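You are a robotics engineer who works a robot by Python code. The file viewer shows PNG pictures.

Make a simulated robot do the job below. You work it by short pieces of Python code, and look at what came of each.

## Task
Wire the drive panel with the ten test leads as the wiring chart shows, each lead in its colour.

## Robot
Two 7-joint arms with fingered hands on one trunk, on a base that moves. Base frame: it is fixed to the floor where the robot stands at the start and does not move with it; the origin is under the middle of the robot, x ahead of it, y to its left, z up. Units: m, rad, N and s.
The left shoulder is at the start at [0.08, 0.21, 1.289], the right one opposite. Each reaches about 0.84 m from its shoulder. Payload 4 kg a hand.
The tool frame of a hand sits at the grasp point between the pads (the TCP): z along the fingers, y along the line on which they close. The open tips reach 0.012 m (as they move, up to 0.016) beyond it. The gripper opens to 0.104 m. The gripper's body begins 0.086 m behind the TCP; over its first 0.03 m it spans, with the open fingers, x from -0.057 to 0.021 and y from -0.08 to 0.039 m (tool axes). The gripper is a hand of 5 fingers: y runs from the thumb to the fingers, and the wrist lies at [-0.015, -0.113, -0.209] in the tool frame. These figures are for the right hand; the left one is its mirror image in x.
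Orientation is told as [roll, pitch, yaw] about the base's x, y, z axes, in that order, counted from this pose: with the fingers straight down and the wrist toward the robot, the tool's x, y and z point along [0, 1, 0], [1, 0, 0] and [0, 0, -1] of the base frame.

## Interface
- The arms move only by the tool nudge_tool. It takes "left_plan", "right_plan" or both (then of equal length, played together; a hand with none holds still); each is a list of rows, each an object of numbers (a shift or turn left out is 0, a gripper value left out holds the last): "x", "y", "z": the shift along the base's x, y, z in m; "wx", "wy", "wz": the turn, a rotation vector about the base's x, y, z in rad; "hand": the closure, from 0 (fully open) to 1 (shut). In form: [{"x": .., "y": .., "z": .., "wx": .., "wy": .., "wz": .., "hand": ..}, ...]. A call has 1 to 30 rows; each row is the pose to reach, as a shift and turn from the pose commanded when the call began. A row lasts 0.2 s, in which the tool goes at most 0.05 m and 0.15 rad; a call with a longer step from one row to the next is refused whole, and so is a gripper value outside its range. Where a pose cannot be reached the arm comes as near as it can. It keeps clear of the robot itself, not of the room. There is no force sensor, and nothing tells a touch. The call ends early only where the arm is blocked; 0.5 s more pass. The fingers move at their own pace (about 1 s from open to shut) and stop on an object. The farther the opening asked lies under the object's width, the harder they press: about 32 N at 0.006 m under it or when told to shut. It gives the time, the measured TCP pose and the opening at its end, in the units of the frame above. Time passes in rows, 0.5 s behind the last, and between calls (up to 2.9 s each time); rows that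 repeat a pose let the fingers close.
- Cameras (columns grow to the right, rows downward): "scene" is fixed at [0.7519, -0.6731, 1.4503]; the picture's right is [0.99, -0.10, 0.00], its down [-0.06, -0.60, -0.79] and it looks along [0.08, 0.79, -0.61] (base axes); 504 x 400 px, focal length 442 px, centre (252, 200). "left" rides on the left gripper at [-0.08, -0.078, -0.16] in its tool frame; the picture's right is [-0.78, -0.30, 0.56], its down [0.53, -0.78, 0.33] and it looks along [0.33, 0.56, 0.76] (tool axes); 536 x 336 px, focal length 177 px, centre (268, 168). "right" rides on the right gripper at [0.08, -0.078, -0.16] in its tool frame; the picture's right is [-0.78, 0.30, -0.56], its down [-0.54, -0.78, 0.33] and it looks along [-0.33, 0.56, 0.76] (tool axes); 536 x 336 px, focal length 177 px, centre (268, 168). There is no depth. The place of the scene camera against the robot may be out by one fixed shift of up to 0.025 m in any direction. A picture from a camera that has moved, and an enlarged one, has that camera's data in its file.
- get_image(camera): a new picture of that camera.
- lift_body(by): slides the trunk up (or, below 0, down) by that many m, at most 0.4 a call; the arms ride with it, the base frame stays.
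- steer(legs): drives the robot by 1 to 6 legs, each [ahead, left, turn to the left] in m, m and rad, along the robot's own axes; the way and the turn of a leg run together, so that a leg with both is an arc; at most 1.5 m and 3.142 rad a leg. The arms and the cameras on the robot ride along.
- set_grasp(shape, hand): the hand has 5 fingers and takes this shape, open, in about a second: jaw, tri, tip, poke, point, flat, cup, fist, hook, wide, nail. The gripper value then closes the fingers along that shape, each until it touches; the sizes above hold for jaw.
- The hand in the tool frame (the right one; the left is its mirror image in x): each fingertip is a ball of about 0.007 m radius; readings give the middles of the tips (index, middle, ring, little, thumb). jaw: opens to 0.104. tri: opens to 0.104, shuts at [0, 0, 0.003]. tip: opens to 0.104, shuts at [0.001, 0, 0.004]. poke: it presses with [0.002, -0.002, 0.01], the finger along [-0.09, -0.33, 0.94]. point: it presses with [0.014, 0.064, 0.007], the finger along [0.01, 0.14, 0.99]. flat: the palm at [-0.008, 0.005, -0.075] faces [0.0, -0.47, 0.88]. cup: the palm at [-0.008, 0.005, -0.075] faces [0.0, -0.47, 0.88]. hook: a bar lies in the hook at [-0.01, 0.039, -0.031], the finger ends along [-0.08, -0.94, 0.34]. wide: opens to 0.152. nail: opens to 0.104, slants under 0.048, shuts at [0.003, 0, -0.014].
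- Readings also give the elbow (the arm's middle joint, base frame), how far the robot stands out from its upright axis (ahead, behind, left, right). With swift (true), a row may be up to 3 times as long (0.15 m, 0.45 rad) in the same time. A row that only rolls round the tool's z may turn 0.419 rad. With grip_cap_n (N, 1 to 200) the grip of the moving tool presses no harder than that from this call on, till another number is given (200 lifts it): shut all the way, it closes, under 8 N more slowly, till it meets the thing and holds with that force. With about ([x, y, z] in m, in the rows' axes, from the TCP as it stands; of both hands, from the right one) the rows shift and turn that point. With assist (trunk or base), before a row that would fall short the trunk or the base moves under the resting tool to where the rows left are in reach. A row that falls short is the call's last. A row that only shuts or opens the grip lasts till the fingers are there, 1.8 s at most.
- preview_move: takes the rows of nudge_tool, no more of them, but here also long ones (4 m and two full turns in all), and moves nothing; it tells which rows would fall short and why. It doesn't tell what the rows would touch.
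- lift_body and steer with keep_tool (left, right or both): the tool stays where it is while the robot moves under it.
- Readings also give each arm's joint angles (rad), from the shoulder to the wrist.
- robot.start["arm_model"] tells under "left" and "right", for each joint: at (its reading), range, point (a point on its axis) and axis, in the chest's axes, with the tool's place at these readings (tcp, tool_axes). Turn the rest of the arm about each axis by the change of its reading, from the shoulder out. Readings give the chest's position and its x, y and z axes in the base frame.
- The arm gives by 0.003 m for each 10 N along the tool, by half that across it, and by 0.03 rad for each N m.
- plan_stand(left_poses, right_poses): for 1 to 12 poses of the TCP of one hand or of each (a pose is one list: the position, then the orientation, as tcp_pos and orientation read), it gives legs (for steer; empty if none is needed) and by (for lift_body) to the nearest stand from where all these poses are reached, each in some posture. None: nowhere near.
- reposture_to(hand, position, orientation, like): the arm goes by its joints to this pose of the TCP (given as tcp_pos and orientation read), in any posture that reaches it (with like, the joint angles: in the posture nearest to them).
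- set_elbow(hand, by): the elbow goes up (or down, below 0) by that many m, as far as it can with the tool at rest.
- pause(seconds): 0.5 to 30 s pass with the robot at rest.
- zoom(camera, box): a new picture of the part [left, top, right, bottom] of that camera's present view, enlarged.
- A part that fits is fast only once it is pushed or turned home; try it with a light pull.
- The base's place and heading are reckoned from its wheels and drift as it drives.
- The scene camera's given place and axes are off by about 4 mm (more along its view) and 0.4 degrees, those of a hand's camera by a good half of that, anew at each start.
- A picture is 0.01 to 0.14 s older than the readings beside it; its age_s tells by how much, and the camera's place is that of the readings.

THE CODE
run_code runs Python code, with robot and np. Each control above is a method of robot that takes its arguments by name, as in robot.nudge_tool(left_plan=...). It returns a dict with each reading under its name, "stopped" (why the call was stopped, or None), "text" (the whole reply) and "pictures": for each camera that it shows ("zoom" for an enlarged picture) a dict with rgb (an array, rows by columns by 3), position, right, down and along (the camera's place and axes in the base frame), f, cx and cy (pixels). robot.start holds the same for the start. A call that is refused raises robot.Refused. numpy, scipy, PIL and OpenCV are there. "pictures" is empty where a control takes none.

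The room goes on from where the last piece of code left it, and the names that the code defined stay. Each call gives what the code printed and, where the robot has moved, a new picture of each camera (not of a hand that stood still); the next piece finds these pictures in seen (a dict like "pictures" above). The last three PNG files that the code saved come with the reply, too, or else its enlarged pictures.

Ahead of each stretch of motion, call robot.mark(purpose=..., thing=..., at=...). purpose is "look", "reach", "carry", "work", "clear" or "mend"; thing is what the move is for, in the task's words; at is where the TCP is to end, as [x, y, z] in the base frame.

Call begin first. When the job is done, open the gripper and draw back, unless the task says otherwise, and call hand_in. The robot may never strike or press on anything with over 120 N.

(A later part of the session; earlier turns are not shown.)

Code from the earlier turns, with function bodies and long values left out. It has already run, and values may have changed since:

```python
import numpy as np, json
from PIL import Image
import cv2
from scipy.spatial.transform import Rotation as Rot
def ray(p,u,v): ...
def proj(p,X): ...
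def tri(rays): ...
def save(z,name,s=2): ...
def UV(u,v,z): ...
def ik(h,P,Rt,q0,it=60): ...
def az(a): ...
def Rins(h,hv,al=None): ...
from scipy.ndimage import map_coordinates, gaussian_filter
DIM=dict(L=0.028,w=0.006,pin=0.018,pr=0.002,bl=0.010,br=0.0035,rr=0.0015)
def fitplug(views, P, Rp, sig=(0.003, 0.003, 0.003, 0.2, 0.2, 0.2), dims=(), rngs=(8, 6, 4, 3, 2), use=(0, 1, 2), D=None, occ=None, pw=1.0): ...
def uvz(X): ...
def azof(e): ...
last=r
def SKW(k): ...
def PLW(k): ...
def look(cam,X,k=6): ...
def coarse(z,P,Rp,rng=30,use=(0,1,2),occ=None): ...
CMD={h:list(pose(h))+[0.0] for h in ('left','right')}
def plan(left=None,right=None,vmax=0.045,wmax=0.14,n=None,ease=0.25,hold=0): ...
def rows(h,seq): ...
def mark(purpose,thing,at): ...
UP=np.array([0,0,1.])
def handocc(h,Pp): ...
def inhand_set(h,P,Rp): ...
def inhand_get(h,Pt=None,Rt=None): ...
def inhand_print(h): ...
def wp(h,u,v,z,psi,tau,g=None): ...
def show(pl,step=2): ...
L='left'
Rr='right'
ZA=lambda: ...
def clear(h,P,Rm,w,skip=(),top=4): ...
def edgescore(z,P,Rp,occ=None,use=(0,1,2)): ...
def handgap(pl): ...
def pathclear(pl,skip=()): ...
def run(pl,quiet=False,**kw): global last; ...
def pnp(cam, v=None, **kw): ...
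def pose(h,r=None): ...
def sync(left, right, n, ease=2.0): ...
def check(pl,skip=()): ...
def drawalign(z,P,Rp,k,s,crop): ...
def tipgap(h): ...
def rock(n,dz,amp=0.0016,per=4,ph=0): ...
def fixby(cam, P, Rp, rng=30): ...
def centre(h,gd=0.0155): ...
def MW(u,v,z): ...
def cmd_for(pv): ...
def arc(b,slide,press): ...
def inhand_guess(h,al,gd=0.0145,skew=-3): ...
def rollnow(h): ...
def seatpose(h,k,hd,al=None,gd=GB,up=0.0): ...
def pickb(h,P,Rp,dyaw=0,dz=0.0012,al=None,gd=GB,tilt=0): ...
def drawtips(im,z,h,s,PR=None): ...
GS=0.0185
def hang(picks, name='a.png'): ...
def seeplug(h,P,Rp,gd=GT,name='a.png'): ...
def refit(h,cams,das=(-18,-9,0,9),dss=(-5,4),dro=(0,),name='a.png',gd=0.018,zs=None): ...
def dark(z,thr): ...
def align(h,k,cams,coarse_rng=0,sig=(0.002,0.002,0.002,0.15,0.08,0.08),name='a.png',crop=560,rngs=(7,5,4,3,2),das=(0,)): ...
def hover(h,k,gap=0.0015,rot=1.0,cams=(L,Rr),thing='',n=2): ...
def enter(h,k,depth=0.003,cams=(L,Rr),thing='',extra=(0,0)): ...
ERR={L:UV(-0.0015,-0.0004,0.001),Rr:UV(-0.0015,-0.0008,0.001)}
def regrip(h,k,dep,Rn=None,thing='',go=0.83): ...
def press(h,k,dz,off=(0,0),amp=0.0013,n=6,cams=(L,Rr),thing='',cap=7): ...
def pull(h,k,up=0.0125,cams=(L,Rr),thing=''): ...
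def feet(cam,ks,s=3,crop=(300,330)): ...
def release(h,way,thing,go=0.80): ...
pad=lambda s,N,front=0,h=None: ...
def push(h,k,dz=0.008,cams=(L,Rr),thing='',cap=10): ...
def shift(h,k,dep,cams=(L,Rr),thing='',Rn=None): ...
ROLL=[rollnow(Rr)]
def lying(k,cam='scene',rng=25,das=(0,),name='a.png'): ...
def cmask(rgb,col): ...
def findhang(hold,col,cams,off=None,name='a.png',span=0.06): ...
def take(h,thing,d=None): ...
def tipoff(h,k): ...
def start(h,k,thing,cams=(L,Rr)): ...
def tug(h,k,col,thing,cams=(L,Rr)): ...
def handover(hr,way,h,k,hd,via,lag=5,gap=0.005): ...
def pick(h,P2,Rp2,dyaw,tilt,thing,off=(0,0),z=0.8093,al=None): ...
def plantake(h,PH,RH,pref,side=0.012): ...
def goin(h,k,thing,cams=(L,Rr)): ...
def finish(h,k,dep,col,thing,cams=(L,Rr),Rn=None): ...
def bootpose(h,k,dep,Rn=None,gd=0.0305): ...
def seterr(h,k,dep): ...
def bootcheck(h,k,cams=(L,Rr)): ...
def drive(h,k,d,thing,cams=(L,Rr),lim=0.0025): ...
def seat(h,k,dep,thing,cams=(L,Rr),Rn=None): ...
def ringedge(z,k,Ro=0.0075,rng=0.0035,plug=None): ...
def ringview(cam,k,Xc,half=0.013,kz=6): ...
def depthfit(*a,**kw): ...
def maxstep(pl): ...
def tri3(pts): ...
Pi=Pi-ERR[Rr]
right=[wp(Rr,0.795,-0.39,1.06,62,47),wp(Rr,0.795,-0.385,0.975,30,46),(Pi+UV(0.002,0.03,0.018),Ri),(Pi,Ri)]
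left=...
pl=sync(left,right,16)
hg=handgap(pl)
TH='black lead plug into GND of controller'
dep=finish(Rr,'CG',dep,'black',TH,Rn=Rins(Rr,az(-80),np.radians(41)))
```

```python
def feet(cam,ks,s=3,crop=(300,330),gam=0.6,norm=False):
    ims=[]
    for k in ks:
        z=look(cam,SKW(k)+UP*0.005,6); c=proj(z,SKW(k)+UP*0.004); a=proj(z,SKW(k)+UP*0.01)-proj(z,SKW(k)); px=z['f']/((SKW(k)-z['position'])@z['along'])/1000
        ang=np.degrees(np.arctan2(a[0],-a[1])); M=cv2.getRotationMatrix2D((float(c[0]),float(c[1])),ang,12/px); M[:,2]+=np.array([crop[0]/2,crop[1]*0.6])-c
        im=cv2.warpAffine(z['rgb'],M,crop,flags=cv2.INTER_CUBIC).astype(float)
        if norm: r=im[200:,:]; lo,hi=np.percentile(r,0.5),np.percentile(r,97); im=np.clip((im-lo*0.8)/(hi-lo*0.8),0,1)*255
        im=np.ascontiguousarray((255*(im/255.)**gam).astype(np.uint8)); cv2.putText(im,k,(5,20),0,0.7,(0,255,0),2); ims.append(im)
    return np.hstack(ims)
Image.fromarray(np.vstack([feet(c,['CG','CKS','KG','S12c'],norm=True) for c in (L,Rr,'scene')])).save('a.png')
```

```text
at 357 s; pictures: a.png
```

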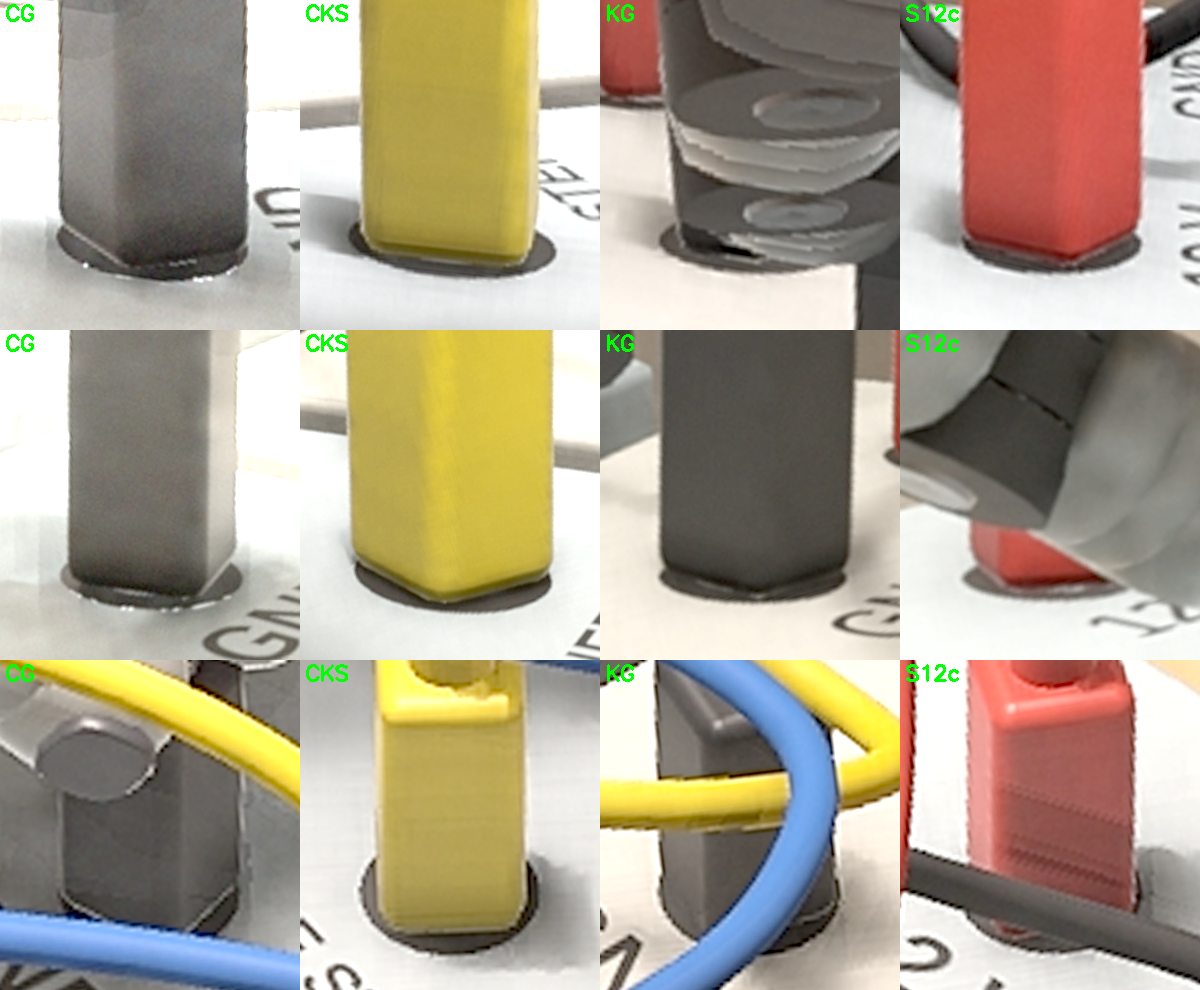

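```python
ERR[L]=UV(-0.0008,0.0005,0.0012)
refit(L,[L,Rr],das=(-6,0,6),dss=(-3,3),name='b.png',gd=0.019)
pl,Pi=handover(Rr,[wp(Rr,0.775,-0.365,0.925,25,51,0.76),wp(Rr,0.735,-0.355,0.945,42,53,0.76)],L,'SGb',-50,[UV(0.015,0.022,0.018)],lag=5); check(pl,skip=('CG',))
print(clear(L,Pi-UP*0.014,pl[L][-1][1],0.018))
```

```text
scores [0.49, 0.49, 0.49, 0.49, 0.38, 0.33]
left in hand: alpha 38.6 skew -6.8 roll 3.7 tip [-28.9  -7.7  25.2] pinch in plug [-19.4  -0.3  -0.6]
right min margin 0.38 max err 0.0 max dq 0.16
left min margin 0.4 max err 0.0 max dq 0.04
hand gap 0.033
right tightest ((10.7, 'CKS', 'thumb prox'), 0)
left tightest ((30.1, 'blocks', 'thumb tip'), 9)
tcp dist [0.143 0.137 0.143 0.161 0.163]
right max step 0.037 0.131
left max step 0.022 0.049
['every row is in reach']
[(15.9, 'blocks', 'thumb tip'), (19.4, 'CG', 'index mid'), (19.4, 'CG', 'index prox'), (20.7, 'blocks', 'index tip')]
at 357 s; pictures: scene, b.png
```

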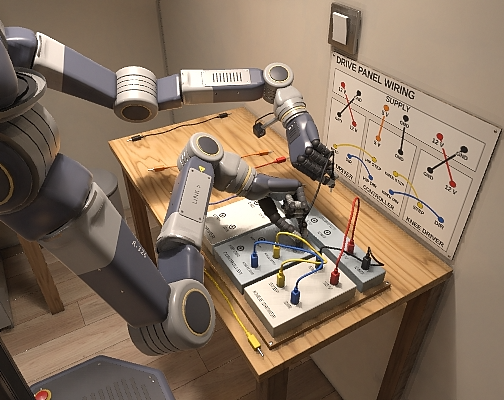

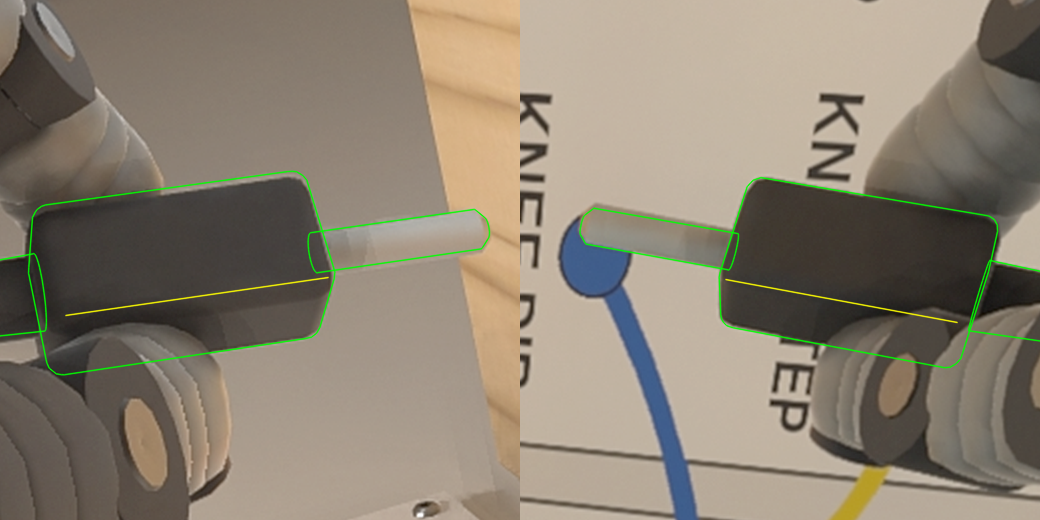

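```python
TH='black lead plug into GND of supply'
mark('carry',TH,Pi)
run(pl,grip_cap_n=7); pnp(L); pnp(Rr); print(tipgap(L))
zs=align(L,'SGb',[L,Rr],coarse_rng=25,das=(-7,0,7))
z=look('scene',SKW('CG')+UV(0.03,0.02,0.04),2.2); save(z,'b.png',1.5)
```

```text
right uvz [ 0.7321 -0.3554  0.9443] err mm [-2.9 -0.4 -0.7] (read [-1.  -0.6 -0.3] ) mrad [-1.  1.  1.] w 0.0241 q [ 0.65  0.53 -1.7   2.11 -0.47 -1.61 -0.  ] elb [ 0.48 -0.58  0.95]
left uvz [ 0.8691 -0.427   0.8858] err mm [-1.4 -1.3  1. ] (read [ 0.8 -1.4  0.5] ) mrad [ 4. -5. -2.] w 0.004 q [-0.16  0.97 -0.64  0.6   1.65 -1.18 -2.52] elb [ 0.61 -0.07  1.03]
t 360.3 chest z 1.2096 stopped None
left 6 mean off mm [-0.57  0.78] score 0.95
  pnp left 6 [ 0.6 -0.5  0.2 -0.5  0.3  2.4] px 0.04
right 11 mean off mm [-2.35 -0.95] score 0.93
  pnp right 10 [ 0.5  0.5  0.9  1.  -0.9  0.2] px 0.04
(21.8, [-0.0014, 0.0068, 0.004], [0.0009, -0.0149, 0.0041], 0.004)
  rings [('left', 0.94, 0.0), ('right', 0.83, 0.1)]
left in hand: alpha 39.8 skew -7.1 roll 7.8 tip [-28.7  -8.2  25. ] pinch in plug [-19.2   0.1  -2.1]
  score [0.52 0.62] tip-socket mm [ 0.4 -1.9  5.2] tilt deg [ 1.3 -0.6]
at 360 s; pictures: scene, right, left, a.png, b.png
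```

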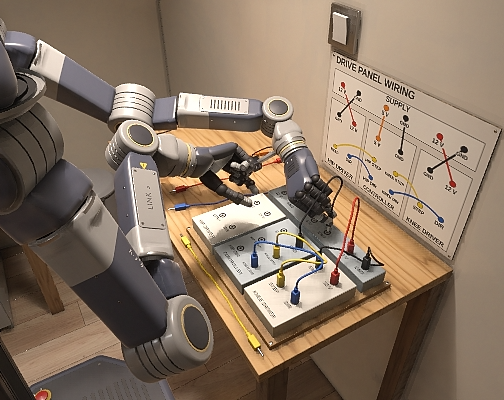

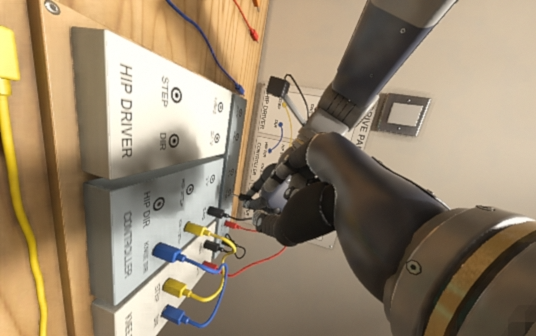

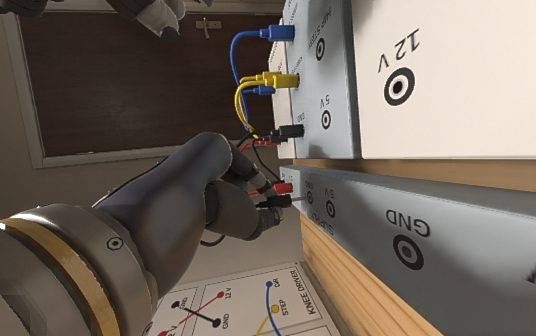

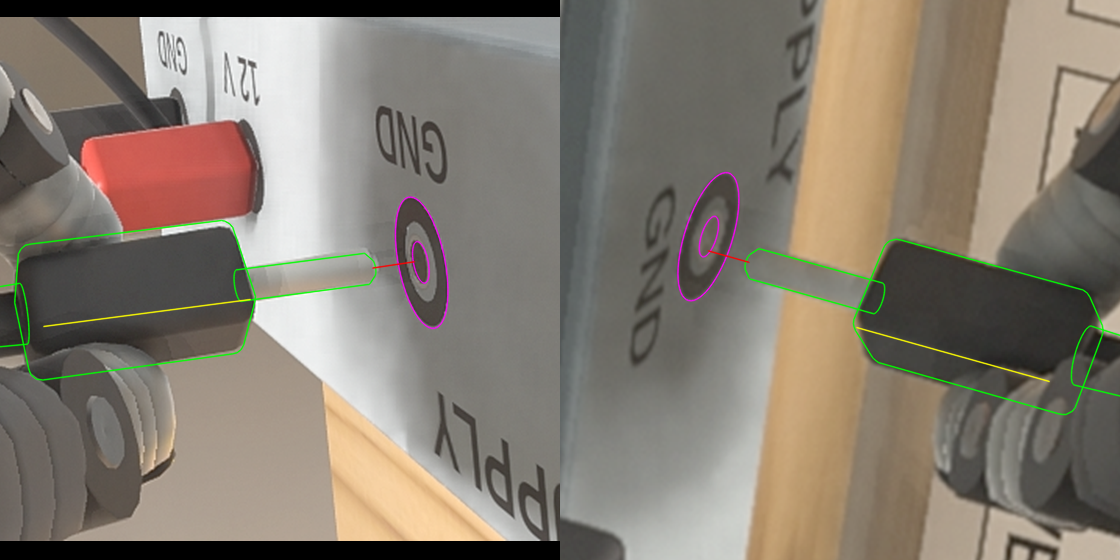

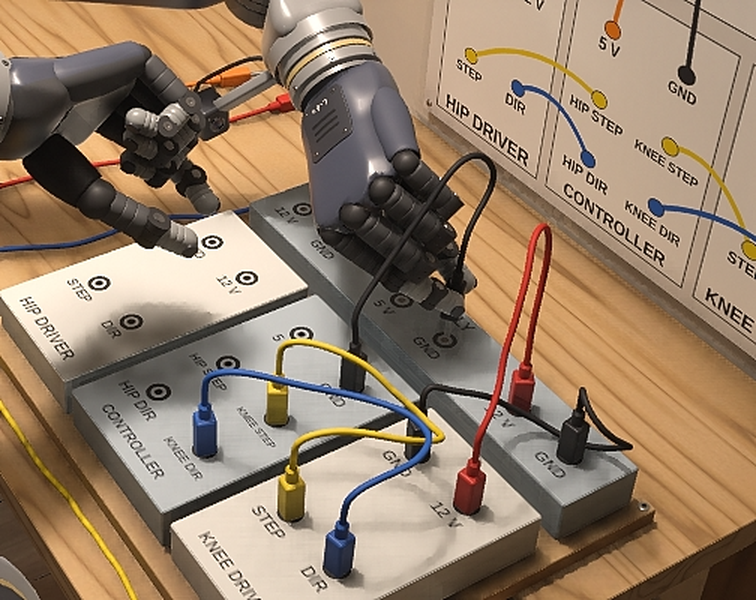

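```python
dep=goin(L,'SGb',TH); print(dep)
```

```text
left 6 mean off mm [-1.73  3.73] score 0.92
  pnp left 5 [ 1.1 -2.7  0.7  1.2 -1.1 -0.1] px 0.04
right 11 mean off mm [-0.05  0.  ] score 0.92
  pnp right 10 [ 0.5  0.5  0.9  1.  -0.6 -0.2] px 0.03
left uvz [ 0.869  -0.4252  0.8824] err mm [-2.  -1.   1.2] (read [-0.3  0.2  0. ] ) mrad [-2. -3. -1.] w 0.004 q [-0.16  0.98 -0.63  0.57  1.66 -1.19 -2.52] elb [ 0.61 -0.07  1.03]
t 360.9 chest z 1.2096 stopped None
  rings [('left', 0.8, 0.07), ('right', 0.76, 0.1)]
left in hand: alpha 37.8 skew -6.6 roll 8.8 tip [-29.   -8.2  24.9] pinch in plug [-19.5   0.3  -1.1]
  score [0.5 0.5] tip-socket mm [-1.3  0.9  1.3] tilt deg [-1.8  0.9]
left 6 mean off mm [0.15 2.92] score 0.93
  pnp left 6 [-0.1 -3.  -0.   0.1 -0.1 -0.4] px 0.03
right 11 mean off mm [-0.01 -0.08] score 0.93
  pnp right 11 [ 0.5  0.5  1.   1.3 -0.7  0.2] px 0.03
left uvz [ 0.8703 -0.4262  0.8777] err mm [-2.  -1.1  1.3] (read [-0.2  0.6  0.6] ) mrad [-2. -3.  0.] w 0.004 q [-0.17  0.98 -0.63  0.54  1.66 -1.19 -2.54] elb [ 0.61 -0.08  1.03]
t 362.1 chest z 1.2096 stopped None
  rings [('left', 0.84, 0.0), ('right', 0.83, 0.1)]
left in hand: alpha 41.0 skew -5.2 roll -6.5 tip [-28.   -8.   25.3] pinch in plug [-19.2   0.3  -1.7]
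  score [0.54 0.37] tip-socket mm [ 0.5 -0.8 -2.8] tilt deg [-0.8 -2.4]
NOT ENTERED
None
at 362 s; pictures: scene, left, a.png
```

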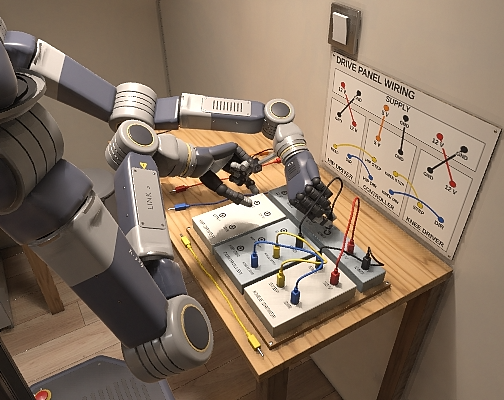

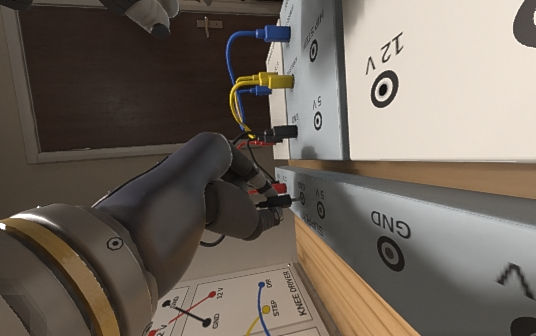

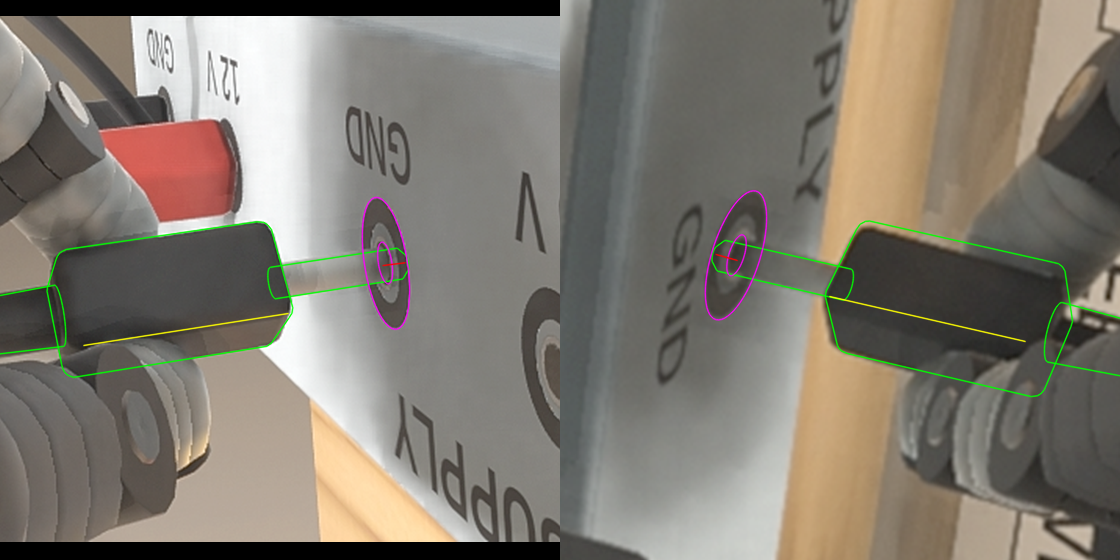

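```python
def align(h,k,cams,coarse_rng=0,sig=(0.002,0.002,0.002,0.15,0.08,0.08),name='a.png',crop=560,rngs=(7,5,4,3,2),das=(0,),dro=(0,)):
    P0,R0=inhand_get(h); Pt,Rt=pose(h); Xc=(P0-R0[:,0]*0.012+SKW(k))/2; zs=[]; info=[]
    for c in cams:
        z,sc,sh=ringview(c,k,Xc); zs.append(z); info.append((c,round(float(sc),2),round(float(sh*1000),2)))
    print('  rings',info)
    occ=handocc(h,P0); out=[]; s=1 if h=='right' else -1
    def tryfit(P,Rp,rg):
        P1,R1,_,e=fitplug(zs,P,Rp,sig=sig,rngs=rg,occ=occ,pw=2.0); sc=[edgescore(z,P1,R1,occ,use=(0,1)) for z in zs]; out.append((np.mean(sc),P1,R1,sc))
    for da in das:
        Rp=Rot.from_rotvec(-s*Rt[:,1]*np.radians(da)).as_matrix()@R0; P=P0-R0[:,0]*0.018+Rp[:,0]*0.018; starts=[P]
        if coarse_rng:
            rs=[]
            for z in zs:
                d,sc=coarse(z,P,Rp,coarse_rng,occ=occ,use=(0,1)); q=proj(z,P)+d; rs.append(ray(z,q[0],q[1]))
            o,d=rs[0]; starts=[o+d*((P-o)@d)]
            if len(zs)>1: starts.append(tri(rs)[0])
        for P in starts: tryfit(P,Rp,rngs)
    _,P,Rp,sc=max(out,key=lambda a:a[0])
    for ro in (-12,-6,6,12): tryfit(P,Rp@Rot.from_euler('x',np.radians(ro)).as_matrix(),(4,3,2))
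    _,P,Rp,sc=max(out,key=lambda a:a[0])
    inhand_set(h,P,Rp); inhand_print(h); tip=P+Rp[:,0]*DIM['pin']
    print('  score',np.round(sc,2),'tip-socket mm',np.round(1000*uvz(tip-SKW(k)),2),'tilt deg',np.round(np.degrees(uvz(Rp[:,0])[:2]),1))
    ims=[]
    for z in zs:
        px=np.linalg.norm(proj(z,P+UP*0.01)-proj(z,P))/10; px=max(px,z['f']/np.linalg.norm(P-z['position'])/1000)
        ims.append(drawalign(z,P,Rp,k,float(np.clip(8.5/px,1,3)),crop))
    Image.fromarray(np.hstack(ims)).save(name); return zs
zs=align(L,'SGb',[L,Rr],coarse_rng=8,name='b.png'); t=tipoff(L,'SGb')
if t[2]<-1.8 and np.hypot(t[0],t[1])<0.9:
    dep=push(L,'SGb',thing=TH); ROLL[0]=rollnow(L); print(dep)
```

```text
rings [('left', 0.84, 0.0), ('right', 0.83, 0.1)]
left in hand: alpha 41.3 skew -5.2 roll -7.4 tip [-27.9  -7.9  25.4] pinch in plug [-19.3   0.2  -1.7]
  score [0.52 0.36] tip-socket mm [ 0.6 -1.  -2.8] tilt deg [-0.6 -2.7]
at 362 s; pictures: b.png
```

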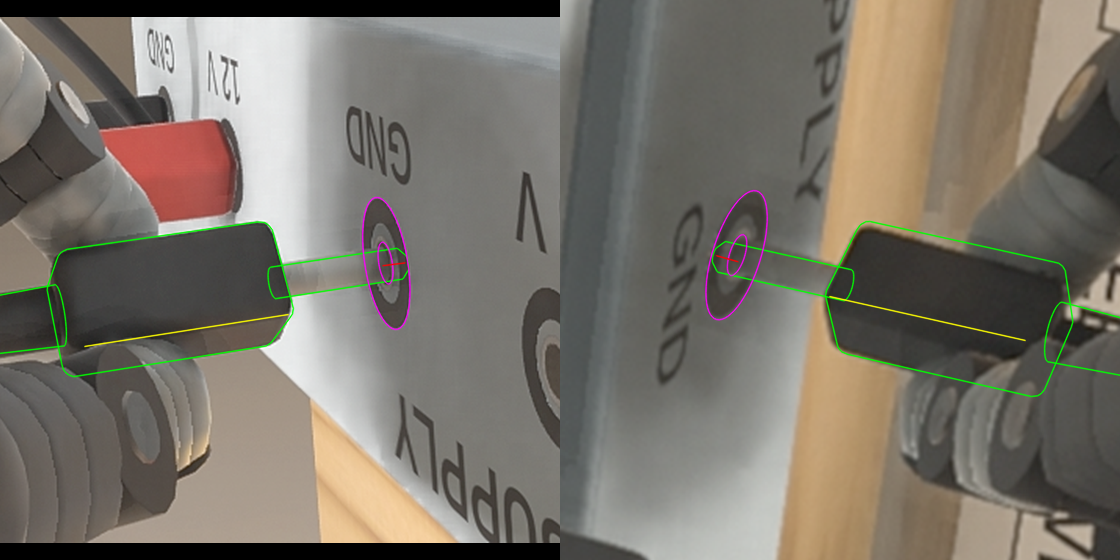

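```python
P,Rp=inhand_get(L); e=UV(-0.017,-0.017,-1); e/=np.linalg.norm(e); Rq=Rot.from_rotvec(np.cross(Rp[:,0],e)).as_matrix()@Rp
inhand_set(L,SKW('SGb')-UP*0.0028-e*DIM['pin'],Rq); ERR[L]=UV(-0.0018,-0.001,0.0012)
dep=push(L,'SGb',thing=TH); ROLL[0]=rollnow(L); print(dep)
```

```text
left uvz [ 0.8707 -0.4254  0.8735] err mm [-1.2  0.2  5.1] (read [ 0.1 -1.8  4.3] ) mrad [-7. -7. -1.] w 0.0028 q [-0.18  0.98 -0.62  0.52  1.66 -1.19 -2.57] elb [ 0.61 -0.08  1.03]
t 363.2 chest z 1.2095 stopped None
left 6 mean off mm [-0.38  1.4 ] score 0.92
  pnp left 5 [ 0.3 -1.4  0.   2.  -0.3  0.2] px 0.04
right 11 mean off mm [-2.52 -0.99] score 0.92
  pnp right 10 [ 0.5  0.5  1.   1.1 -0.8  0. ] px 0.03
  rings [('left', 0.83, 0.08), ('right', 0.83, 0.11)]
left in hand: alpha 38.8 skew -6.3 roll -7.1 tip [-27.4  -8.2  23.5] pinch in plug [-17.7   0.4  -2.6]
  score [0.46 0.3 ] tip-socket mm [ 0.4 -0.5 -5.4] tilt deg [-1.2 -0.3]
(21.2, [-0.0011, 0.0066, 0.0055], [0.0021, -0.0142, 0.0032], 0.0028)
0.005396722436091506
at 363 s; pictures: scene, left, a.png
```

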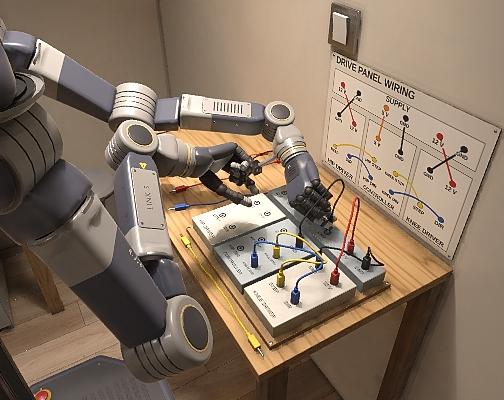

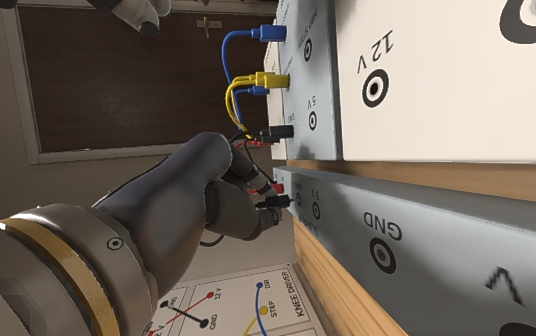

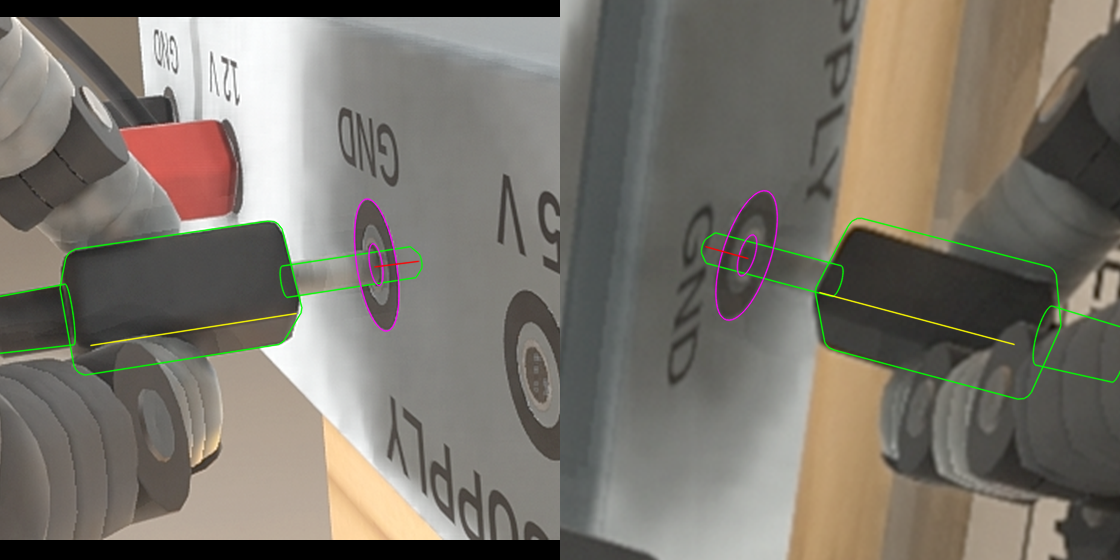

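```python
def leanview(k,cams,hgt=0.02,scale=11,crop=(360,560),gam=0.55):
    ims=[]
    for cam in cams:
        X=SKW(k); z=ringview(cam,k,X+UP*hgt*0.8)[0]; c=proj(z,X); a=proj(z,X+UP*0.03)-c; px=z['f']/((X-z['position'])@z['along'])/1000
        ang=np.degrees(np.arctan2(a[0],-a[1])); M=cv2.getRotationMatrix2D((float(c[0])-0.5,float(c[1])-0.5),ang,scale/px); M[:,2]+=np.array([crop[0]/2,crop[1]*0.88])-c+0.5
        im=cv2.warpAffine(z['rgb'],M,crop,flags=cv2.INTER_CUBIC); im=np.ascontiguousarray((255*(im/255.)**gam).astype(np.uint8))
        for dx in (-7,0,7): 
            for y in range(0,crop[1],12): cv2.line(im,(crop[0]//2+dx*scale,y),(crop[0]//2+dx*scale,y+4),(0,255,0),1)
        r=np.cross(X-z['position'],UP); cv2.putText(im,'%s right=az%.0f'%(cam,azof(r)),(5,20),0,0.6,(0,255,0),2); ims.append(im)
    return np.hstack(ims)
Image.fromarray(leanview('SGb',[L,Rr,'scene'])).save('a.png')
```

```text
at 363 s; pictures: a.png
```

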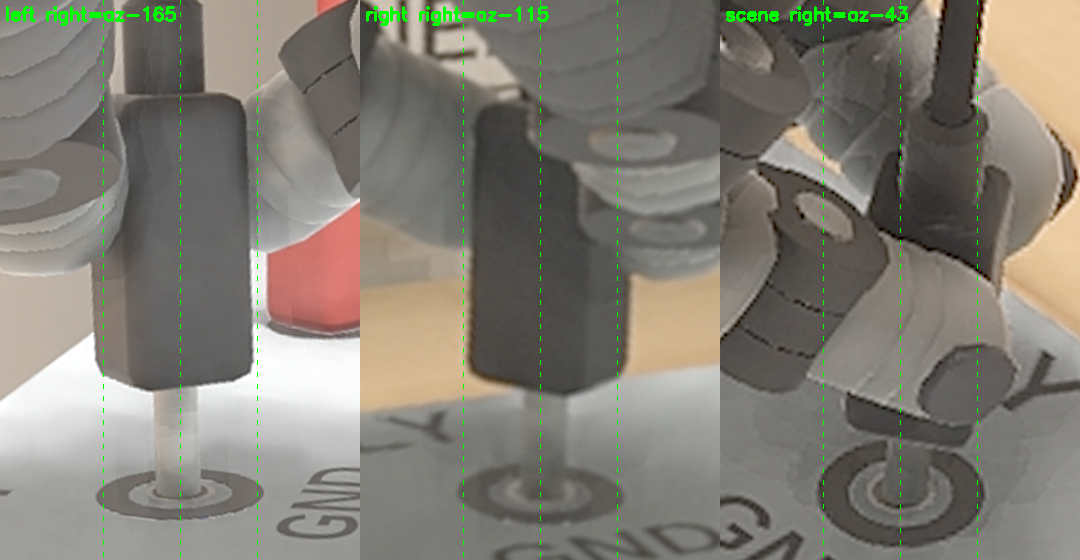

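```python
DARK=[True]
def gradimg(z):
    key='_gd' if DARK[0] else '_g'
    if key not in z:
        im=z['rgb'].astype(np.float32); im=np.stack([gaussian_filter(im[...,c],0.7) for c in range(3)],-1)
        s_=im.sum(-1,keepdims=True)+45; ch=(im+15)/s_
        z[key]=np.concatenate([ch*60,14*np.sqrt(im.mean(-1,keepdims=True))],-1) if DARK[0] else np.concatenate([ch*500,0.25*im.mean(-1,keepdims=True)],-1)
    return z[key]
P,Rp=inhand_get(L); e=UV(-0.057,0.084,-1); e/=np.linalg.norm(e); Rq=Rot.from_rotvec(np.cross(Rp[:,0],e)).as_matrix()@Rp
inhand_set(L,SKW('SGb')+e*0.0054-e*DIM['pin'],Rq)
zs=align(L,'SGb',[L,Rr,'scene'],coarse_rng=0,rngs=(5,4,3,2),crop=450)
```

```text
rings [('left', 0.82, 0.08), ('right', 0.84, 0.1), ('scene', 0.76, 0.07)]
left in hand: alpha 35.3 skew -7.8 roll -6.6 tip [-27.9  -8.5  23.3] pinch in plug [-18.2  -0.1  -1. ]
  score [0.5  0.48 0.55] tip-socket mm [ 0.2  0.  -5.7] tilt deg [-2.3  3.3]
at 363 s; pictures: a.png
```

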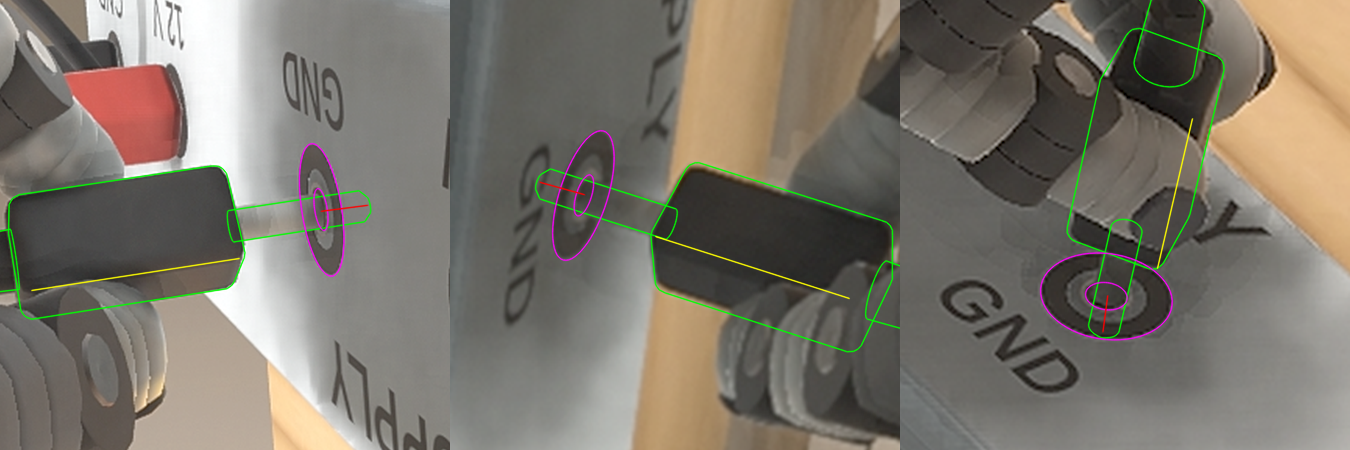

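```python
P0,R0_,g=CMD[L]; P0=P0.copy(); o=UV(-0.0016,0.0023,0)
seq=[P0+o*0.6+UP*0.001,P0+o,P0+o*1.15-UP*0.0015,P0+o*0.9-UP*0.003,P0+o-UP*0.003]
mark('work',TH,seq[-1])
run({L:[(p,R0_,g) for p in seq]},grip_cap_n=10); pnp(L); pnp(Rr)
zs=align(L,'SGb',[L,Rr,'scene'],coarse_rng=15,crop=450); print(tipgap(L))
```

```text
left uvz [ 0.8692 -0.4241  0.8704] err mm [-1.1 -0.8  5. ] (read [ 0.3 -0.6  3.4] ) mrad [-6. -8. -1.] w 0.0028 q [-0.18  0.97 -0.62  0.52  1.66 -1.19 -2.57] elb [ 0.61 -0.08  1.03]
t 364.3 chest z 1.2095 stopped None
left 6 mean off mm [ 0.68 -0.07] score 0.9
  pnp left 5 [-0.1 -0.9 -0.6  1.5  1.8 -0.1] px 0.05
right 11 mean off mm [-2.5  -0.97] score 0.92
  pnp right 10 [ 0.5  0.5  1.   0.9 -0.8 -0.1] px 0.03
  rings [('left', 0.79, 0.14), ('right', 0.76, 0.11), ('scene', 0.7, 0.07)]
left in hand: alpha 39.4 skew -8.0 roll -7.1 tip [-26.6  -8.7  25.4] pinch in plug [-18.4   0.   -1. ]
  score [0.48 0.43 0.42] tip-socket mm [ 0.3  0.1 -9.7] tilt deg [0.4 0.4]
(21.2, [-0.0011, 0.0066, 0.0055], [0.0021, -0.0142, 0.0032], 0.0028)
at 364 s; pictures: scene, left, a.png
```

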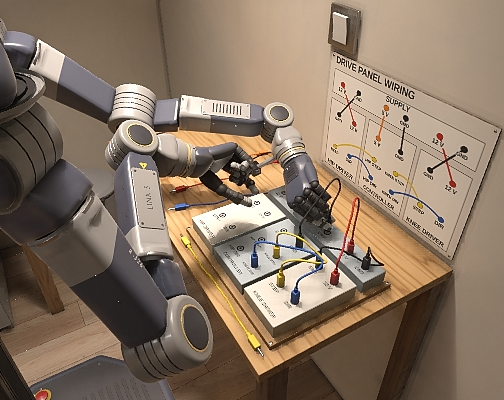

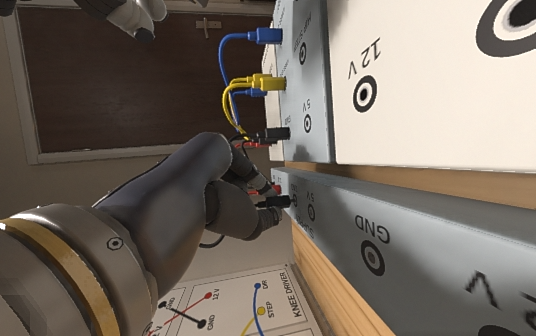

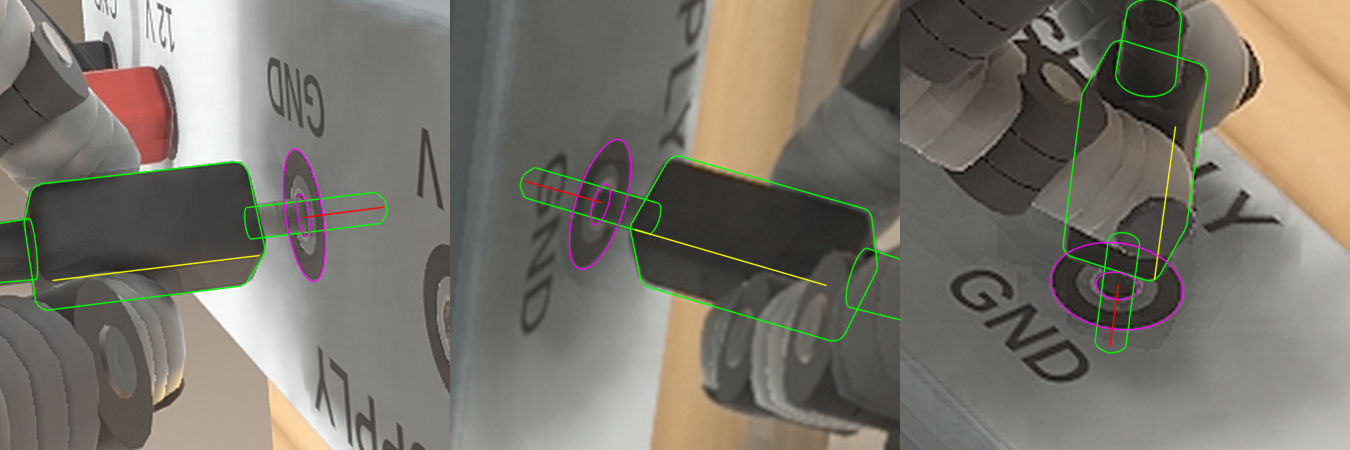

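```python
ROLL[0]=rollnow(L); ERR[L]=UV(-0.0018,-0.0008,0)
dep=finish(L,'SGb',0.0097,'black',TH,cams=(L,Rr,'scene'),Rn=Rins(L,az(-50),np.radians(38)))
```

```text
ERR [-2.2  0.2  2. ]
left uvz [ 0.8702 -0.4242  0.8835] err mm [-2.2  0.1  3.4] (read [-0.7 -0.3  3. ] ) mrad [-5.  0. -1.] w 0.0 q [-0.13  0.94 -0.68  0.69  1.56 -1.13 -2.5 ] elb [ 0.61 -0.07  1.02]
t 367.4 chest z 1.2094 stopped None
left 6 mean off mm [0.37 0.8 ] score 0.93
  pnp left 6 [ 0.1 -1.5 -0.5  0.6  0.2  1.1] px 0.06
right 11 mean off mm [-2.46 -0.97] score 0.93
  pnp right 10 [ 0.5  0.5  1.   0.8 -0.7 -0.2] px 0.03
(16.6, [-0.0019, 0.0063, 0.0041], [0.0003, -0.0101, 0.0031], 0.0)
  depth mm 10.0 lateral [ 0.1 -0.8] tilt [0.6 1.5] face az 35 score 0.42
left in hand: alpha 37.1 skew -1.6 roll -4.6 tip [-39.   -3.5  32.8] pinch in plug [-31.8   0.2  -0.3]
  boot grip: gap 16.6 fore/aft mm 0.4 up mm -1.1
left uvz [ 0.8717 -0.4238  0.876 ] err mm [-1.7 -1.  13.1] (read [-0.9 -1.4 11.1] ) mrad [-14. -10.   1.] w 0.0 q [-0.15  0.94 -0.66  0.65  1.57 -1.12 -2.55] elb [ 0.6  -0.07  1.02]
t 369.1 chest z 1.2089 stopped None
left 5 mean off mm [ 1.34 -0.56] score 0.93
  pnp left 5 [-0.8 -1.3 -1.1  0.8 -1.3 -0.9] px 0.04
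right 10 mean off mm [-2.53 -1.07] score 0.94
  pnp right 10 [ 0.3  0.4  1.2  1.4 -1.  -0.4] px 0.02
  depth mm 17.5 lateral [ 0.3 -0.7] tilt [-0.5  0.9] face az 39 score 0.49
left in hand: alpha 36.1 skew -0.6 roll -0.9 tip [-39.   -2.4  32. ] pinch in plug [-31.5  -0.1  -0.8]
(19.1, [-0.002, 0.0083, 0.0048], [0.0013, -0.0104, 0.0031], 0.0)
left uvz [ 0.8727 -0.4228  0.8814] err mm [-0.7  0.   3.9] (read [ 2.1 -2.3  2.9] ) mrad [-3.  0.  0.] w 0.0021 q [-0.14  0.95 -0.66  0.67  1.56 -1.13 -2.51] elb [ 0.61 -0.07  1.02]
t 370.6 chest z 1.2098 stopped None
left 5 mean off mm [-1.48  2.1 ] score 0.95
  pnp left 5 [ 1.5 -2.2 -0.1  0.2 -0.1 -0.2] px 0.05
right 10 mean off mm [-1.81  2.38] score 0.94
  pnp right 10 [ 1.2 -2.3  0.3 -1.3 -0.8 -1.3] px 0.03
  depth mm 16.0 lateral [ 0.2 -0.1] tilt [-0.8 -0.3] face az 39 score 0.44
left in hand: alpha 37.7 skew 0.7 roll -1.4 tip [-43.9  -0.7  33.6] pinch in plug [-36.4  -2.2   0.1]
(15.1, [-0.0022, 0.006, 0.0044], [0.0005, -0.0086, 0.0019], 0.0021)
HELD
at 371 s; pictures: scene, left, a.png
```

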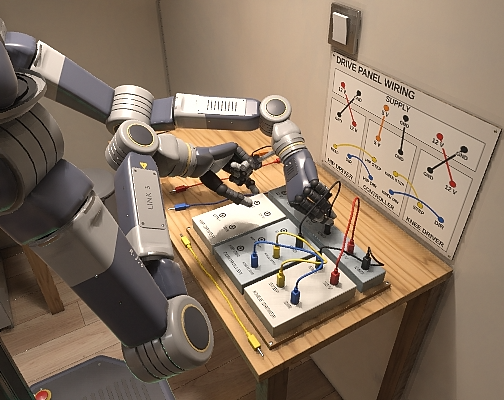

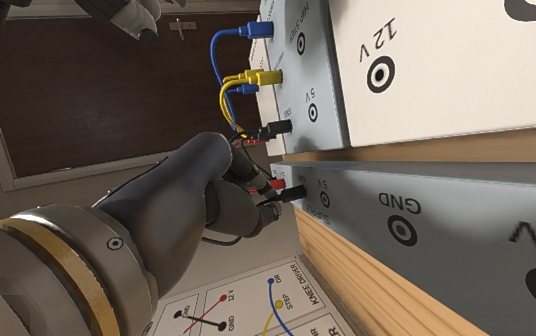

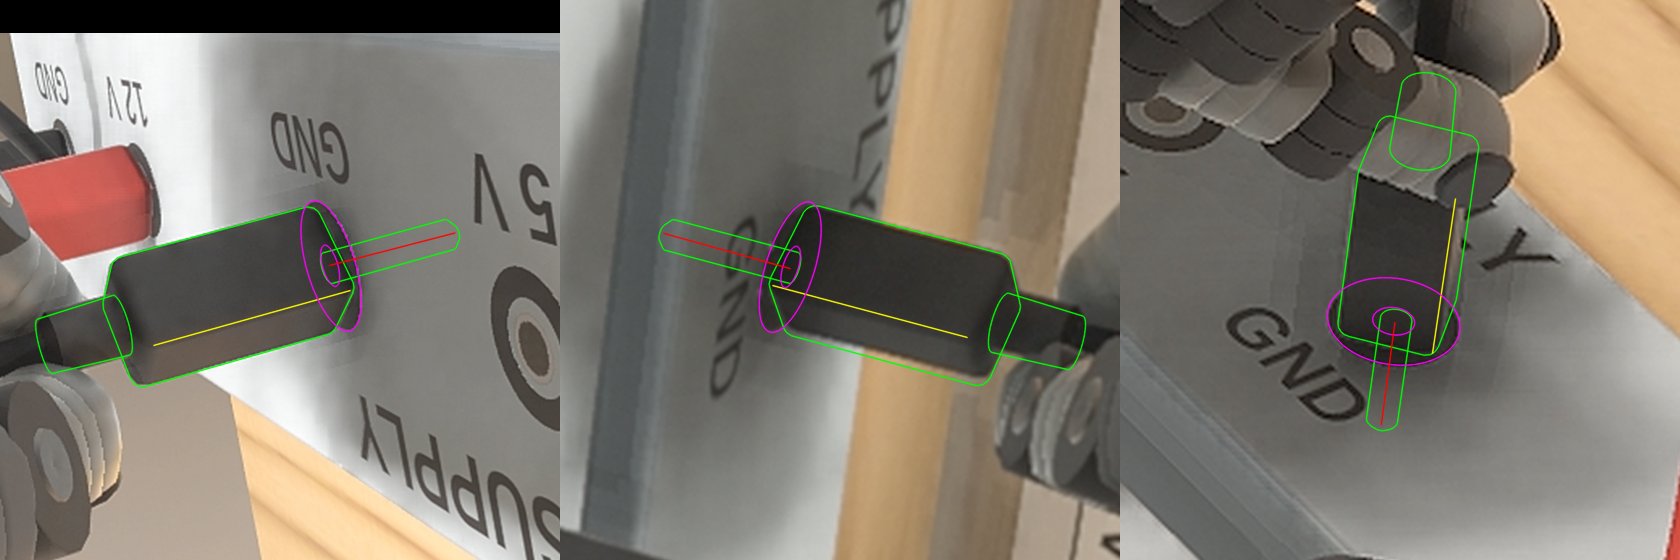

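```python
DARK[0]=False
def iktest(h,P,Rm,q0s=None):
    Rc=np.array(last['chest axes']).T; cp=np.array(last['chest position']); best=None
    for q0 in (q0s or [last[h+'_joint angles'],[0,0.8,-0.6,0.8,0.5,-1,0.3],[0,0.8,-0.6,0.8,0.5,-1.5,-0.8]]):
        q,e,m,el=ik(h,Rc.T@(P-cp),Rc.T@Rm,np.array(q0),it=50)
        if best is None or (e<0.002,m-e*50)>(best[1]<0.002,best[2]-best[1]*50): best=(q,e,m)
    return best
for k in ('orn','r1n','b1n'):
    P,Rp=PLW(k)
    for dy in (0,-10,10):
        Pg,Rg=pickb(Rr,P,Rp,dy,gd=GS); Pg[2]=0.8095; q,e,m=iktest(Rr,Pg,Rg)
        r=robot.preview_move(right_plan=rows(Rr,[(Pg+UP*0.05,Rg,0.76),(Pg,Rg,0.76)]))
        print(k,dy,uvz(Pg),round(azof(Rp[:,0])),q.round(2),round(e,4),round(m,2),clear(Rr,Pg,Rg,0.024,top=1),[l[:260] for l in r['text'].split('\n') if 'fingertips at' not in l])
z=look('scene',UV(0.78,-0.05,0.8),2.5); save(z,'b.png',2)
```

```text
orn 0 [0.6849 0.0265 0.8095] 167 [-0.7   1.15 -0.24  0.03  1.21 -1.12 -0.85] 0.012 0.0 [(10.0, 'table', 'little mid')] ['right hand would fall short: row 1, 2 (row 1: the arm would meet the other arm; short by 0.266 m and 1.117 rad; the last pose is in reach with the trunk moved by -0.15 m; with assist the robot looks for a place from which the rows are in reach)']
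orn -10 [0.6847 0.026  0.8095] 167 [-0.59  0.9  -0.43  0.5   1.23 -1.03 -0.49] 0.0 0.46 [(10.0, 'table', 'little mid')] ['right hand would fall short: row 1, 2 (row 1: the arm would meet the other arm; short by 0.262 m and 1.082 rad; the last pose is in reach with the trunk moved by -0.15 m; with assist the robot looks for a place from which the rows are in reach)']
orn 10 [0.6849 0.0269 0.8095] 167 [-0.72  1.4  -0.07  0.03  1.07 -1.14 -1.13] 0.0841 0.0 [(10.0, 'table', 'little mid')] ['right hand would fall short: row 1, 2 (row 1: the arm would meet the other arm; short by 0.27 m and 1.187 rad; the last pose is in reach with the trunk moved by -0.15 m; with assist the robot looks for a place from which the rows are in reach)']
r1n 0 [ 0.6973 -0.0855  0.8095] 179 [-0.43  0.99 -0.52  0.35  1.34 -1.43 -0.91] 0.0 0.31 [(10.0, 'table', 'little mid')] ['right hand would fall short: row 1, 2 (row 1: the arm would meet the other arm; short by 0.125 m and 0.75 rad; the last pose is in reach with the trunk moved by -0.3 m; with assist the robot looks for a place from which the rows are in reach)']
r1n -10 [ 0.6973 -0.086   0.8095] 179 [-0.3   0.85 -0.62  0.64  1.35 -1.32 -0.68] 0.0 0.61 [(10.0, 'table', 'little mid')] ['right hand would fall short: row 1, 2 (row 1: the arm would meet the other arm; short by 0.104 m and 0.611 rad; the last pose is in reach with the trunk moved by 0.05 m; with assist the robot looks for a place from which the rows are in reach)']
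r1n 10 [ 0.6973 -0.0851  0.8095] 179 [-0.59  1.25 -0.39  0.03  1.25 -1.48 -1.25] 0.1007 0.0 [(10.0, 'table', 'little mid')] ['right hand would fall short: row 1, 2 (row 1: the arm would meet the other arm; short by 0.138 m and 0.873 rad; the last pose is in reach with the trunk moved by -0.3 m; with assist the robot looks for a place from which the rows are in reach)']
b1n 0 [ 0.6643 -0.1542  0.8095] 168 [ 0.05  0.68 -0.9   1.04  1.39 -1.36 -0.57] 0.0 0.65 [(10.0, 'table', 'little mid')] ['every row is in reach']
b1n -10 [ 0.6642 -0.1546  0.8095] 168 [ 0.15  0.57 -0.92  1.19  1.29 -1.27 -0.42] 0.0 0.74 [(10.0, 'table', 'little mid')] ['every row is in reach']
b1n 10 [ 0.6644 -0.1537  0.8095] 168 [-0.06  0.77 -0.87  0.87  1.45 -1.46 -0.73] 0.0 0.55 [(10.0, 'table', 'little mid')] ['right hand would fall short: row 1, 2 (row 1: the arm would meet the other arm; short by 0.014 m and 0.105 rad; the last pose is in reach with the trunk moved by 0.05 m; with assist the robot looks for a place from which the rows are in reach)']
at 371 s; pictures: scene, b.png
```

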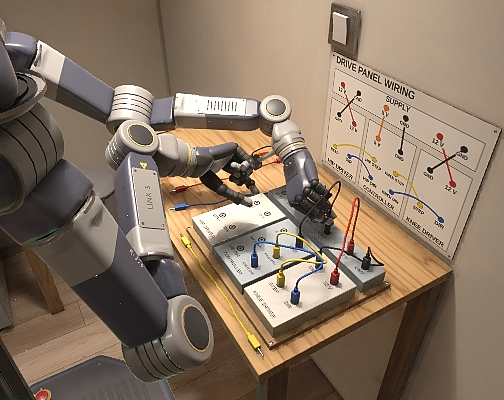

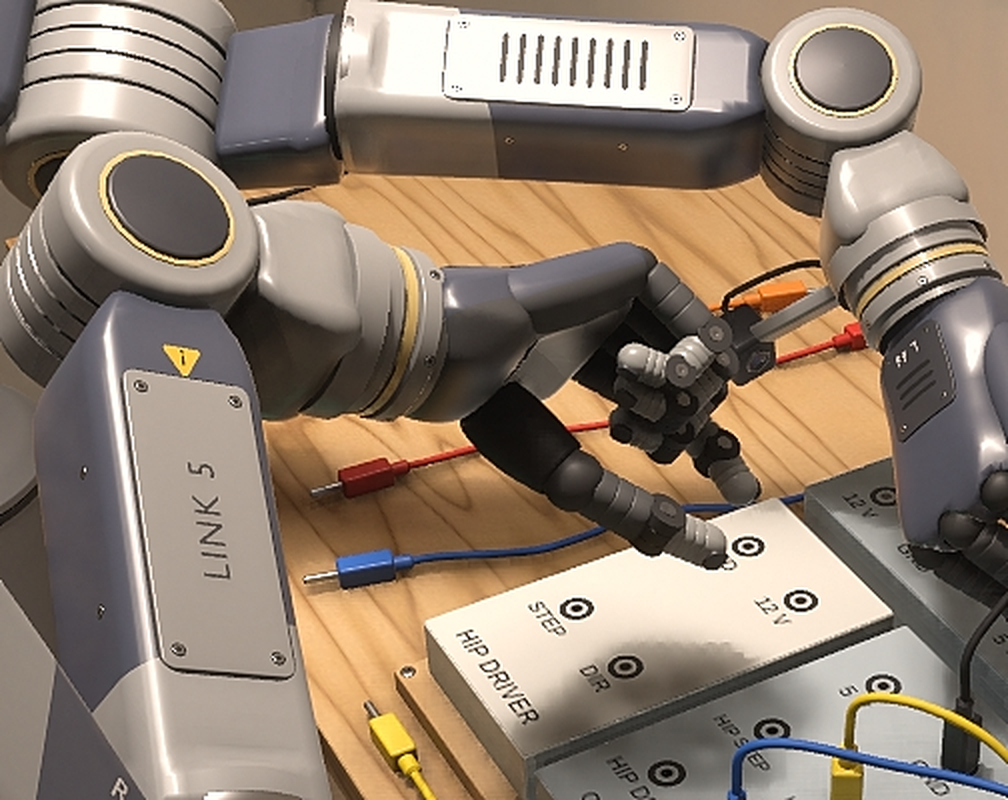

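```python
PO_,RO_=PLW('orn'); Pg,Rg=pickb(Rr,PO_,RO_,-10,gd=GS,tilt=2); Pg[2]=0.8095
seqL=release(L,[wp(L,0.845,-0.37,0.93,-135,53,0.78)],''); keep=list(CMD[L]); CMD[L]=list(seqL[-1])
plL=plan(left=[wp(L,0.84,-0.22,0.98,-120,53,0.72),wp(L,0.80,0.02,1.0,-95,53,0.70),wp(L,0.76,0.21,0.99,-85,53,0.70)])[L]
plR=plan(right=[wp(Rr,0.725,-0.22,0.965,52,22,0.76),wp(Rr,0.695,-0.04,0.91,64,-22,0.76),(Pg+UP*0.035,Rg,0.76)])[Rr]
N=max(len(plL),len(plR)+6); pl={L:pad(plL,N,0,L),Rr:pad(plR,N,N-len(plR),Rr)}; print(len(plL),len(plR),N,'gap',handgap(pl),maxstep(pl)); pathclear(pl); show(pl,0); CMD[L]=keep
r=robot.preview_move(left_plan=rows(L,pl[L]),right_plan=rows(Rr,pl[Rr])); print([l[:400] for l in r['text'].split('\n') if 'fingertips at' not in l])
```

```text
17 15 21 gap 0.011 [(np.float64(0.044), 0.079), (np.float64(0.041), 0.138)]
left tightest ((65.7, 'CG', 'index mid'), 0)
right tightest ((44.1, 'table', 'little mid'), 20)
left min margin 0.31 max err 0.0 max dq 0.13
right min margin 0.31 max err 0.0 max dq 0.25
['every row is in reach']
at 371 s; pictures: scene
```

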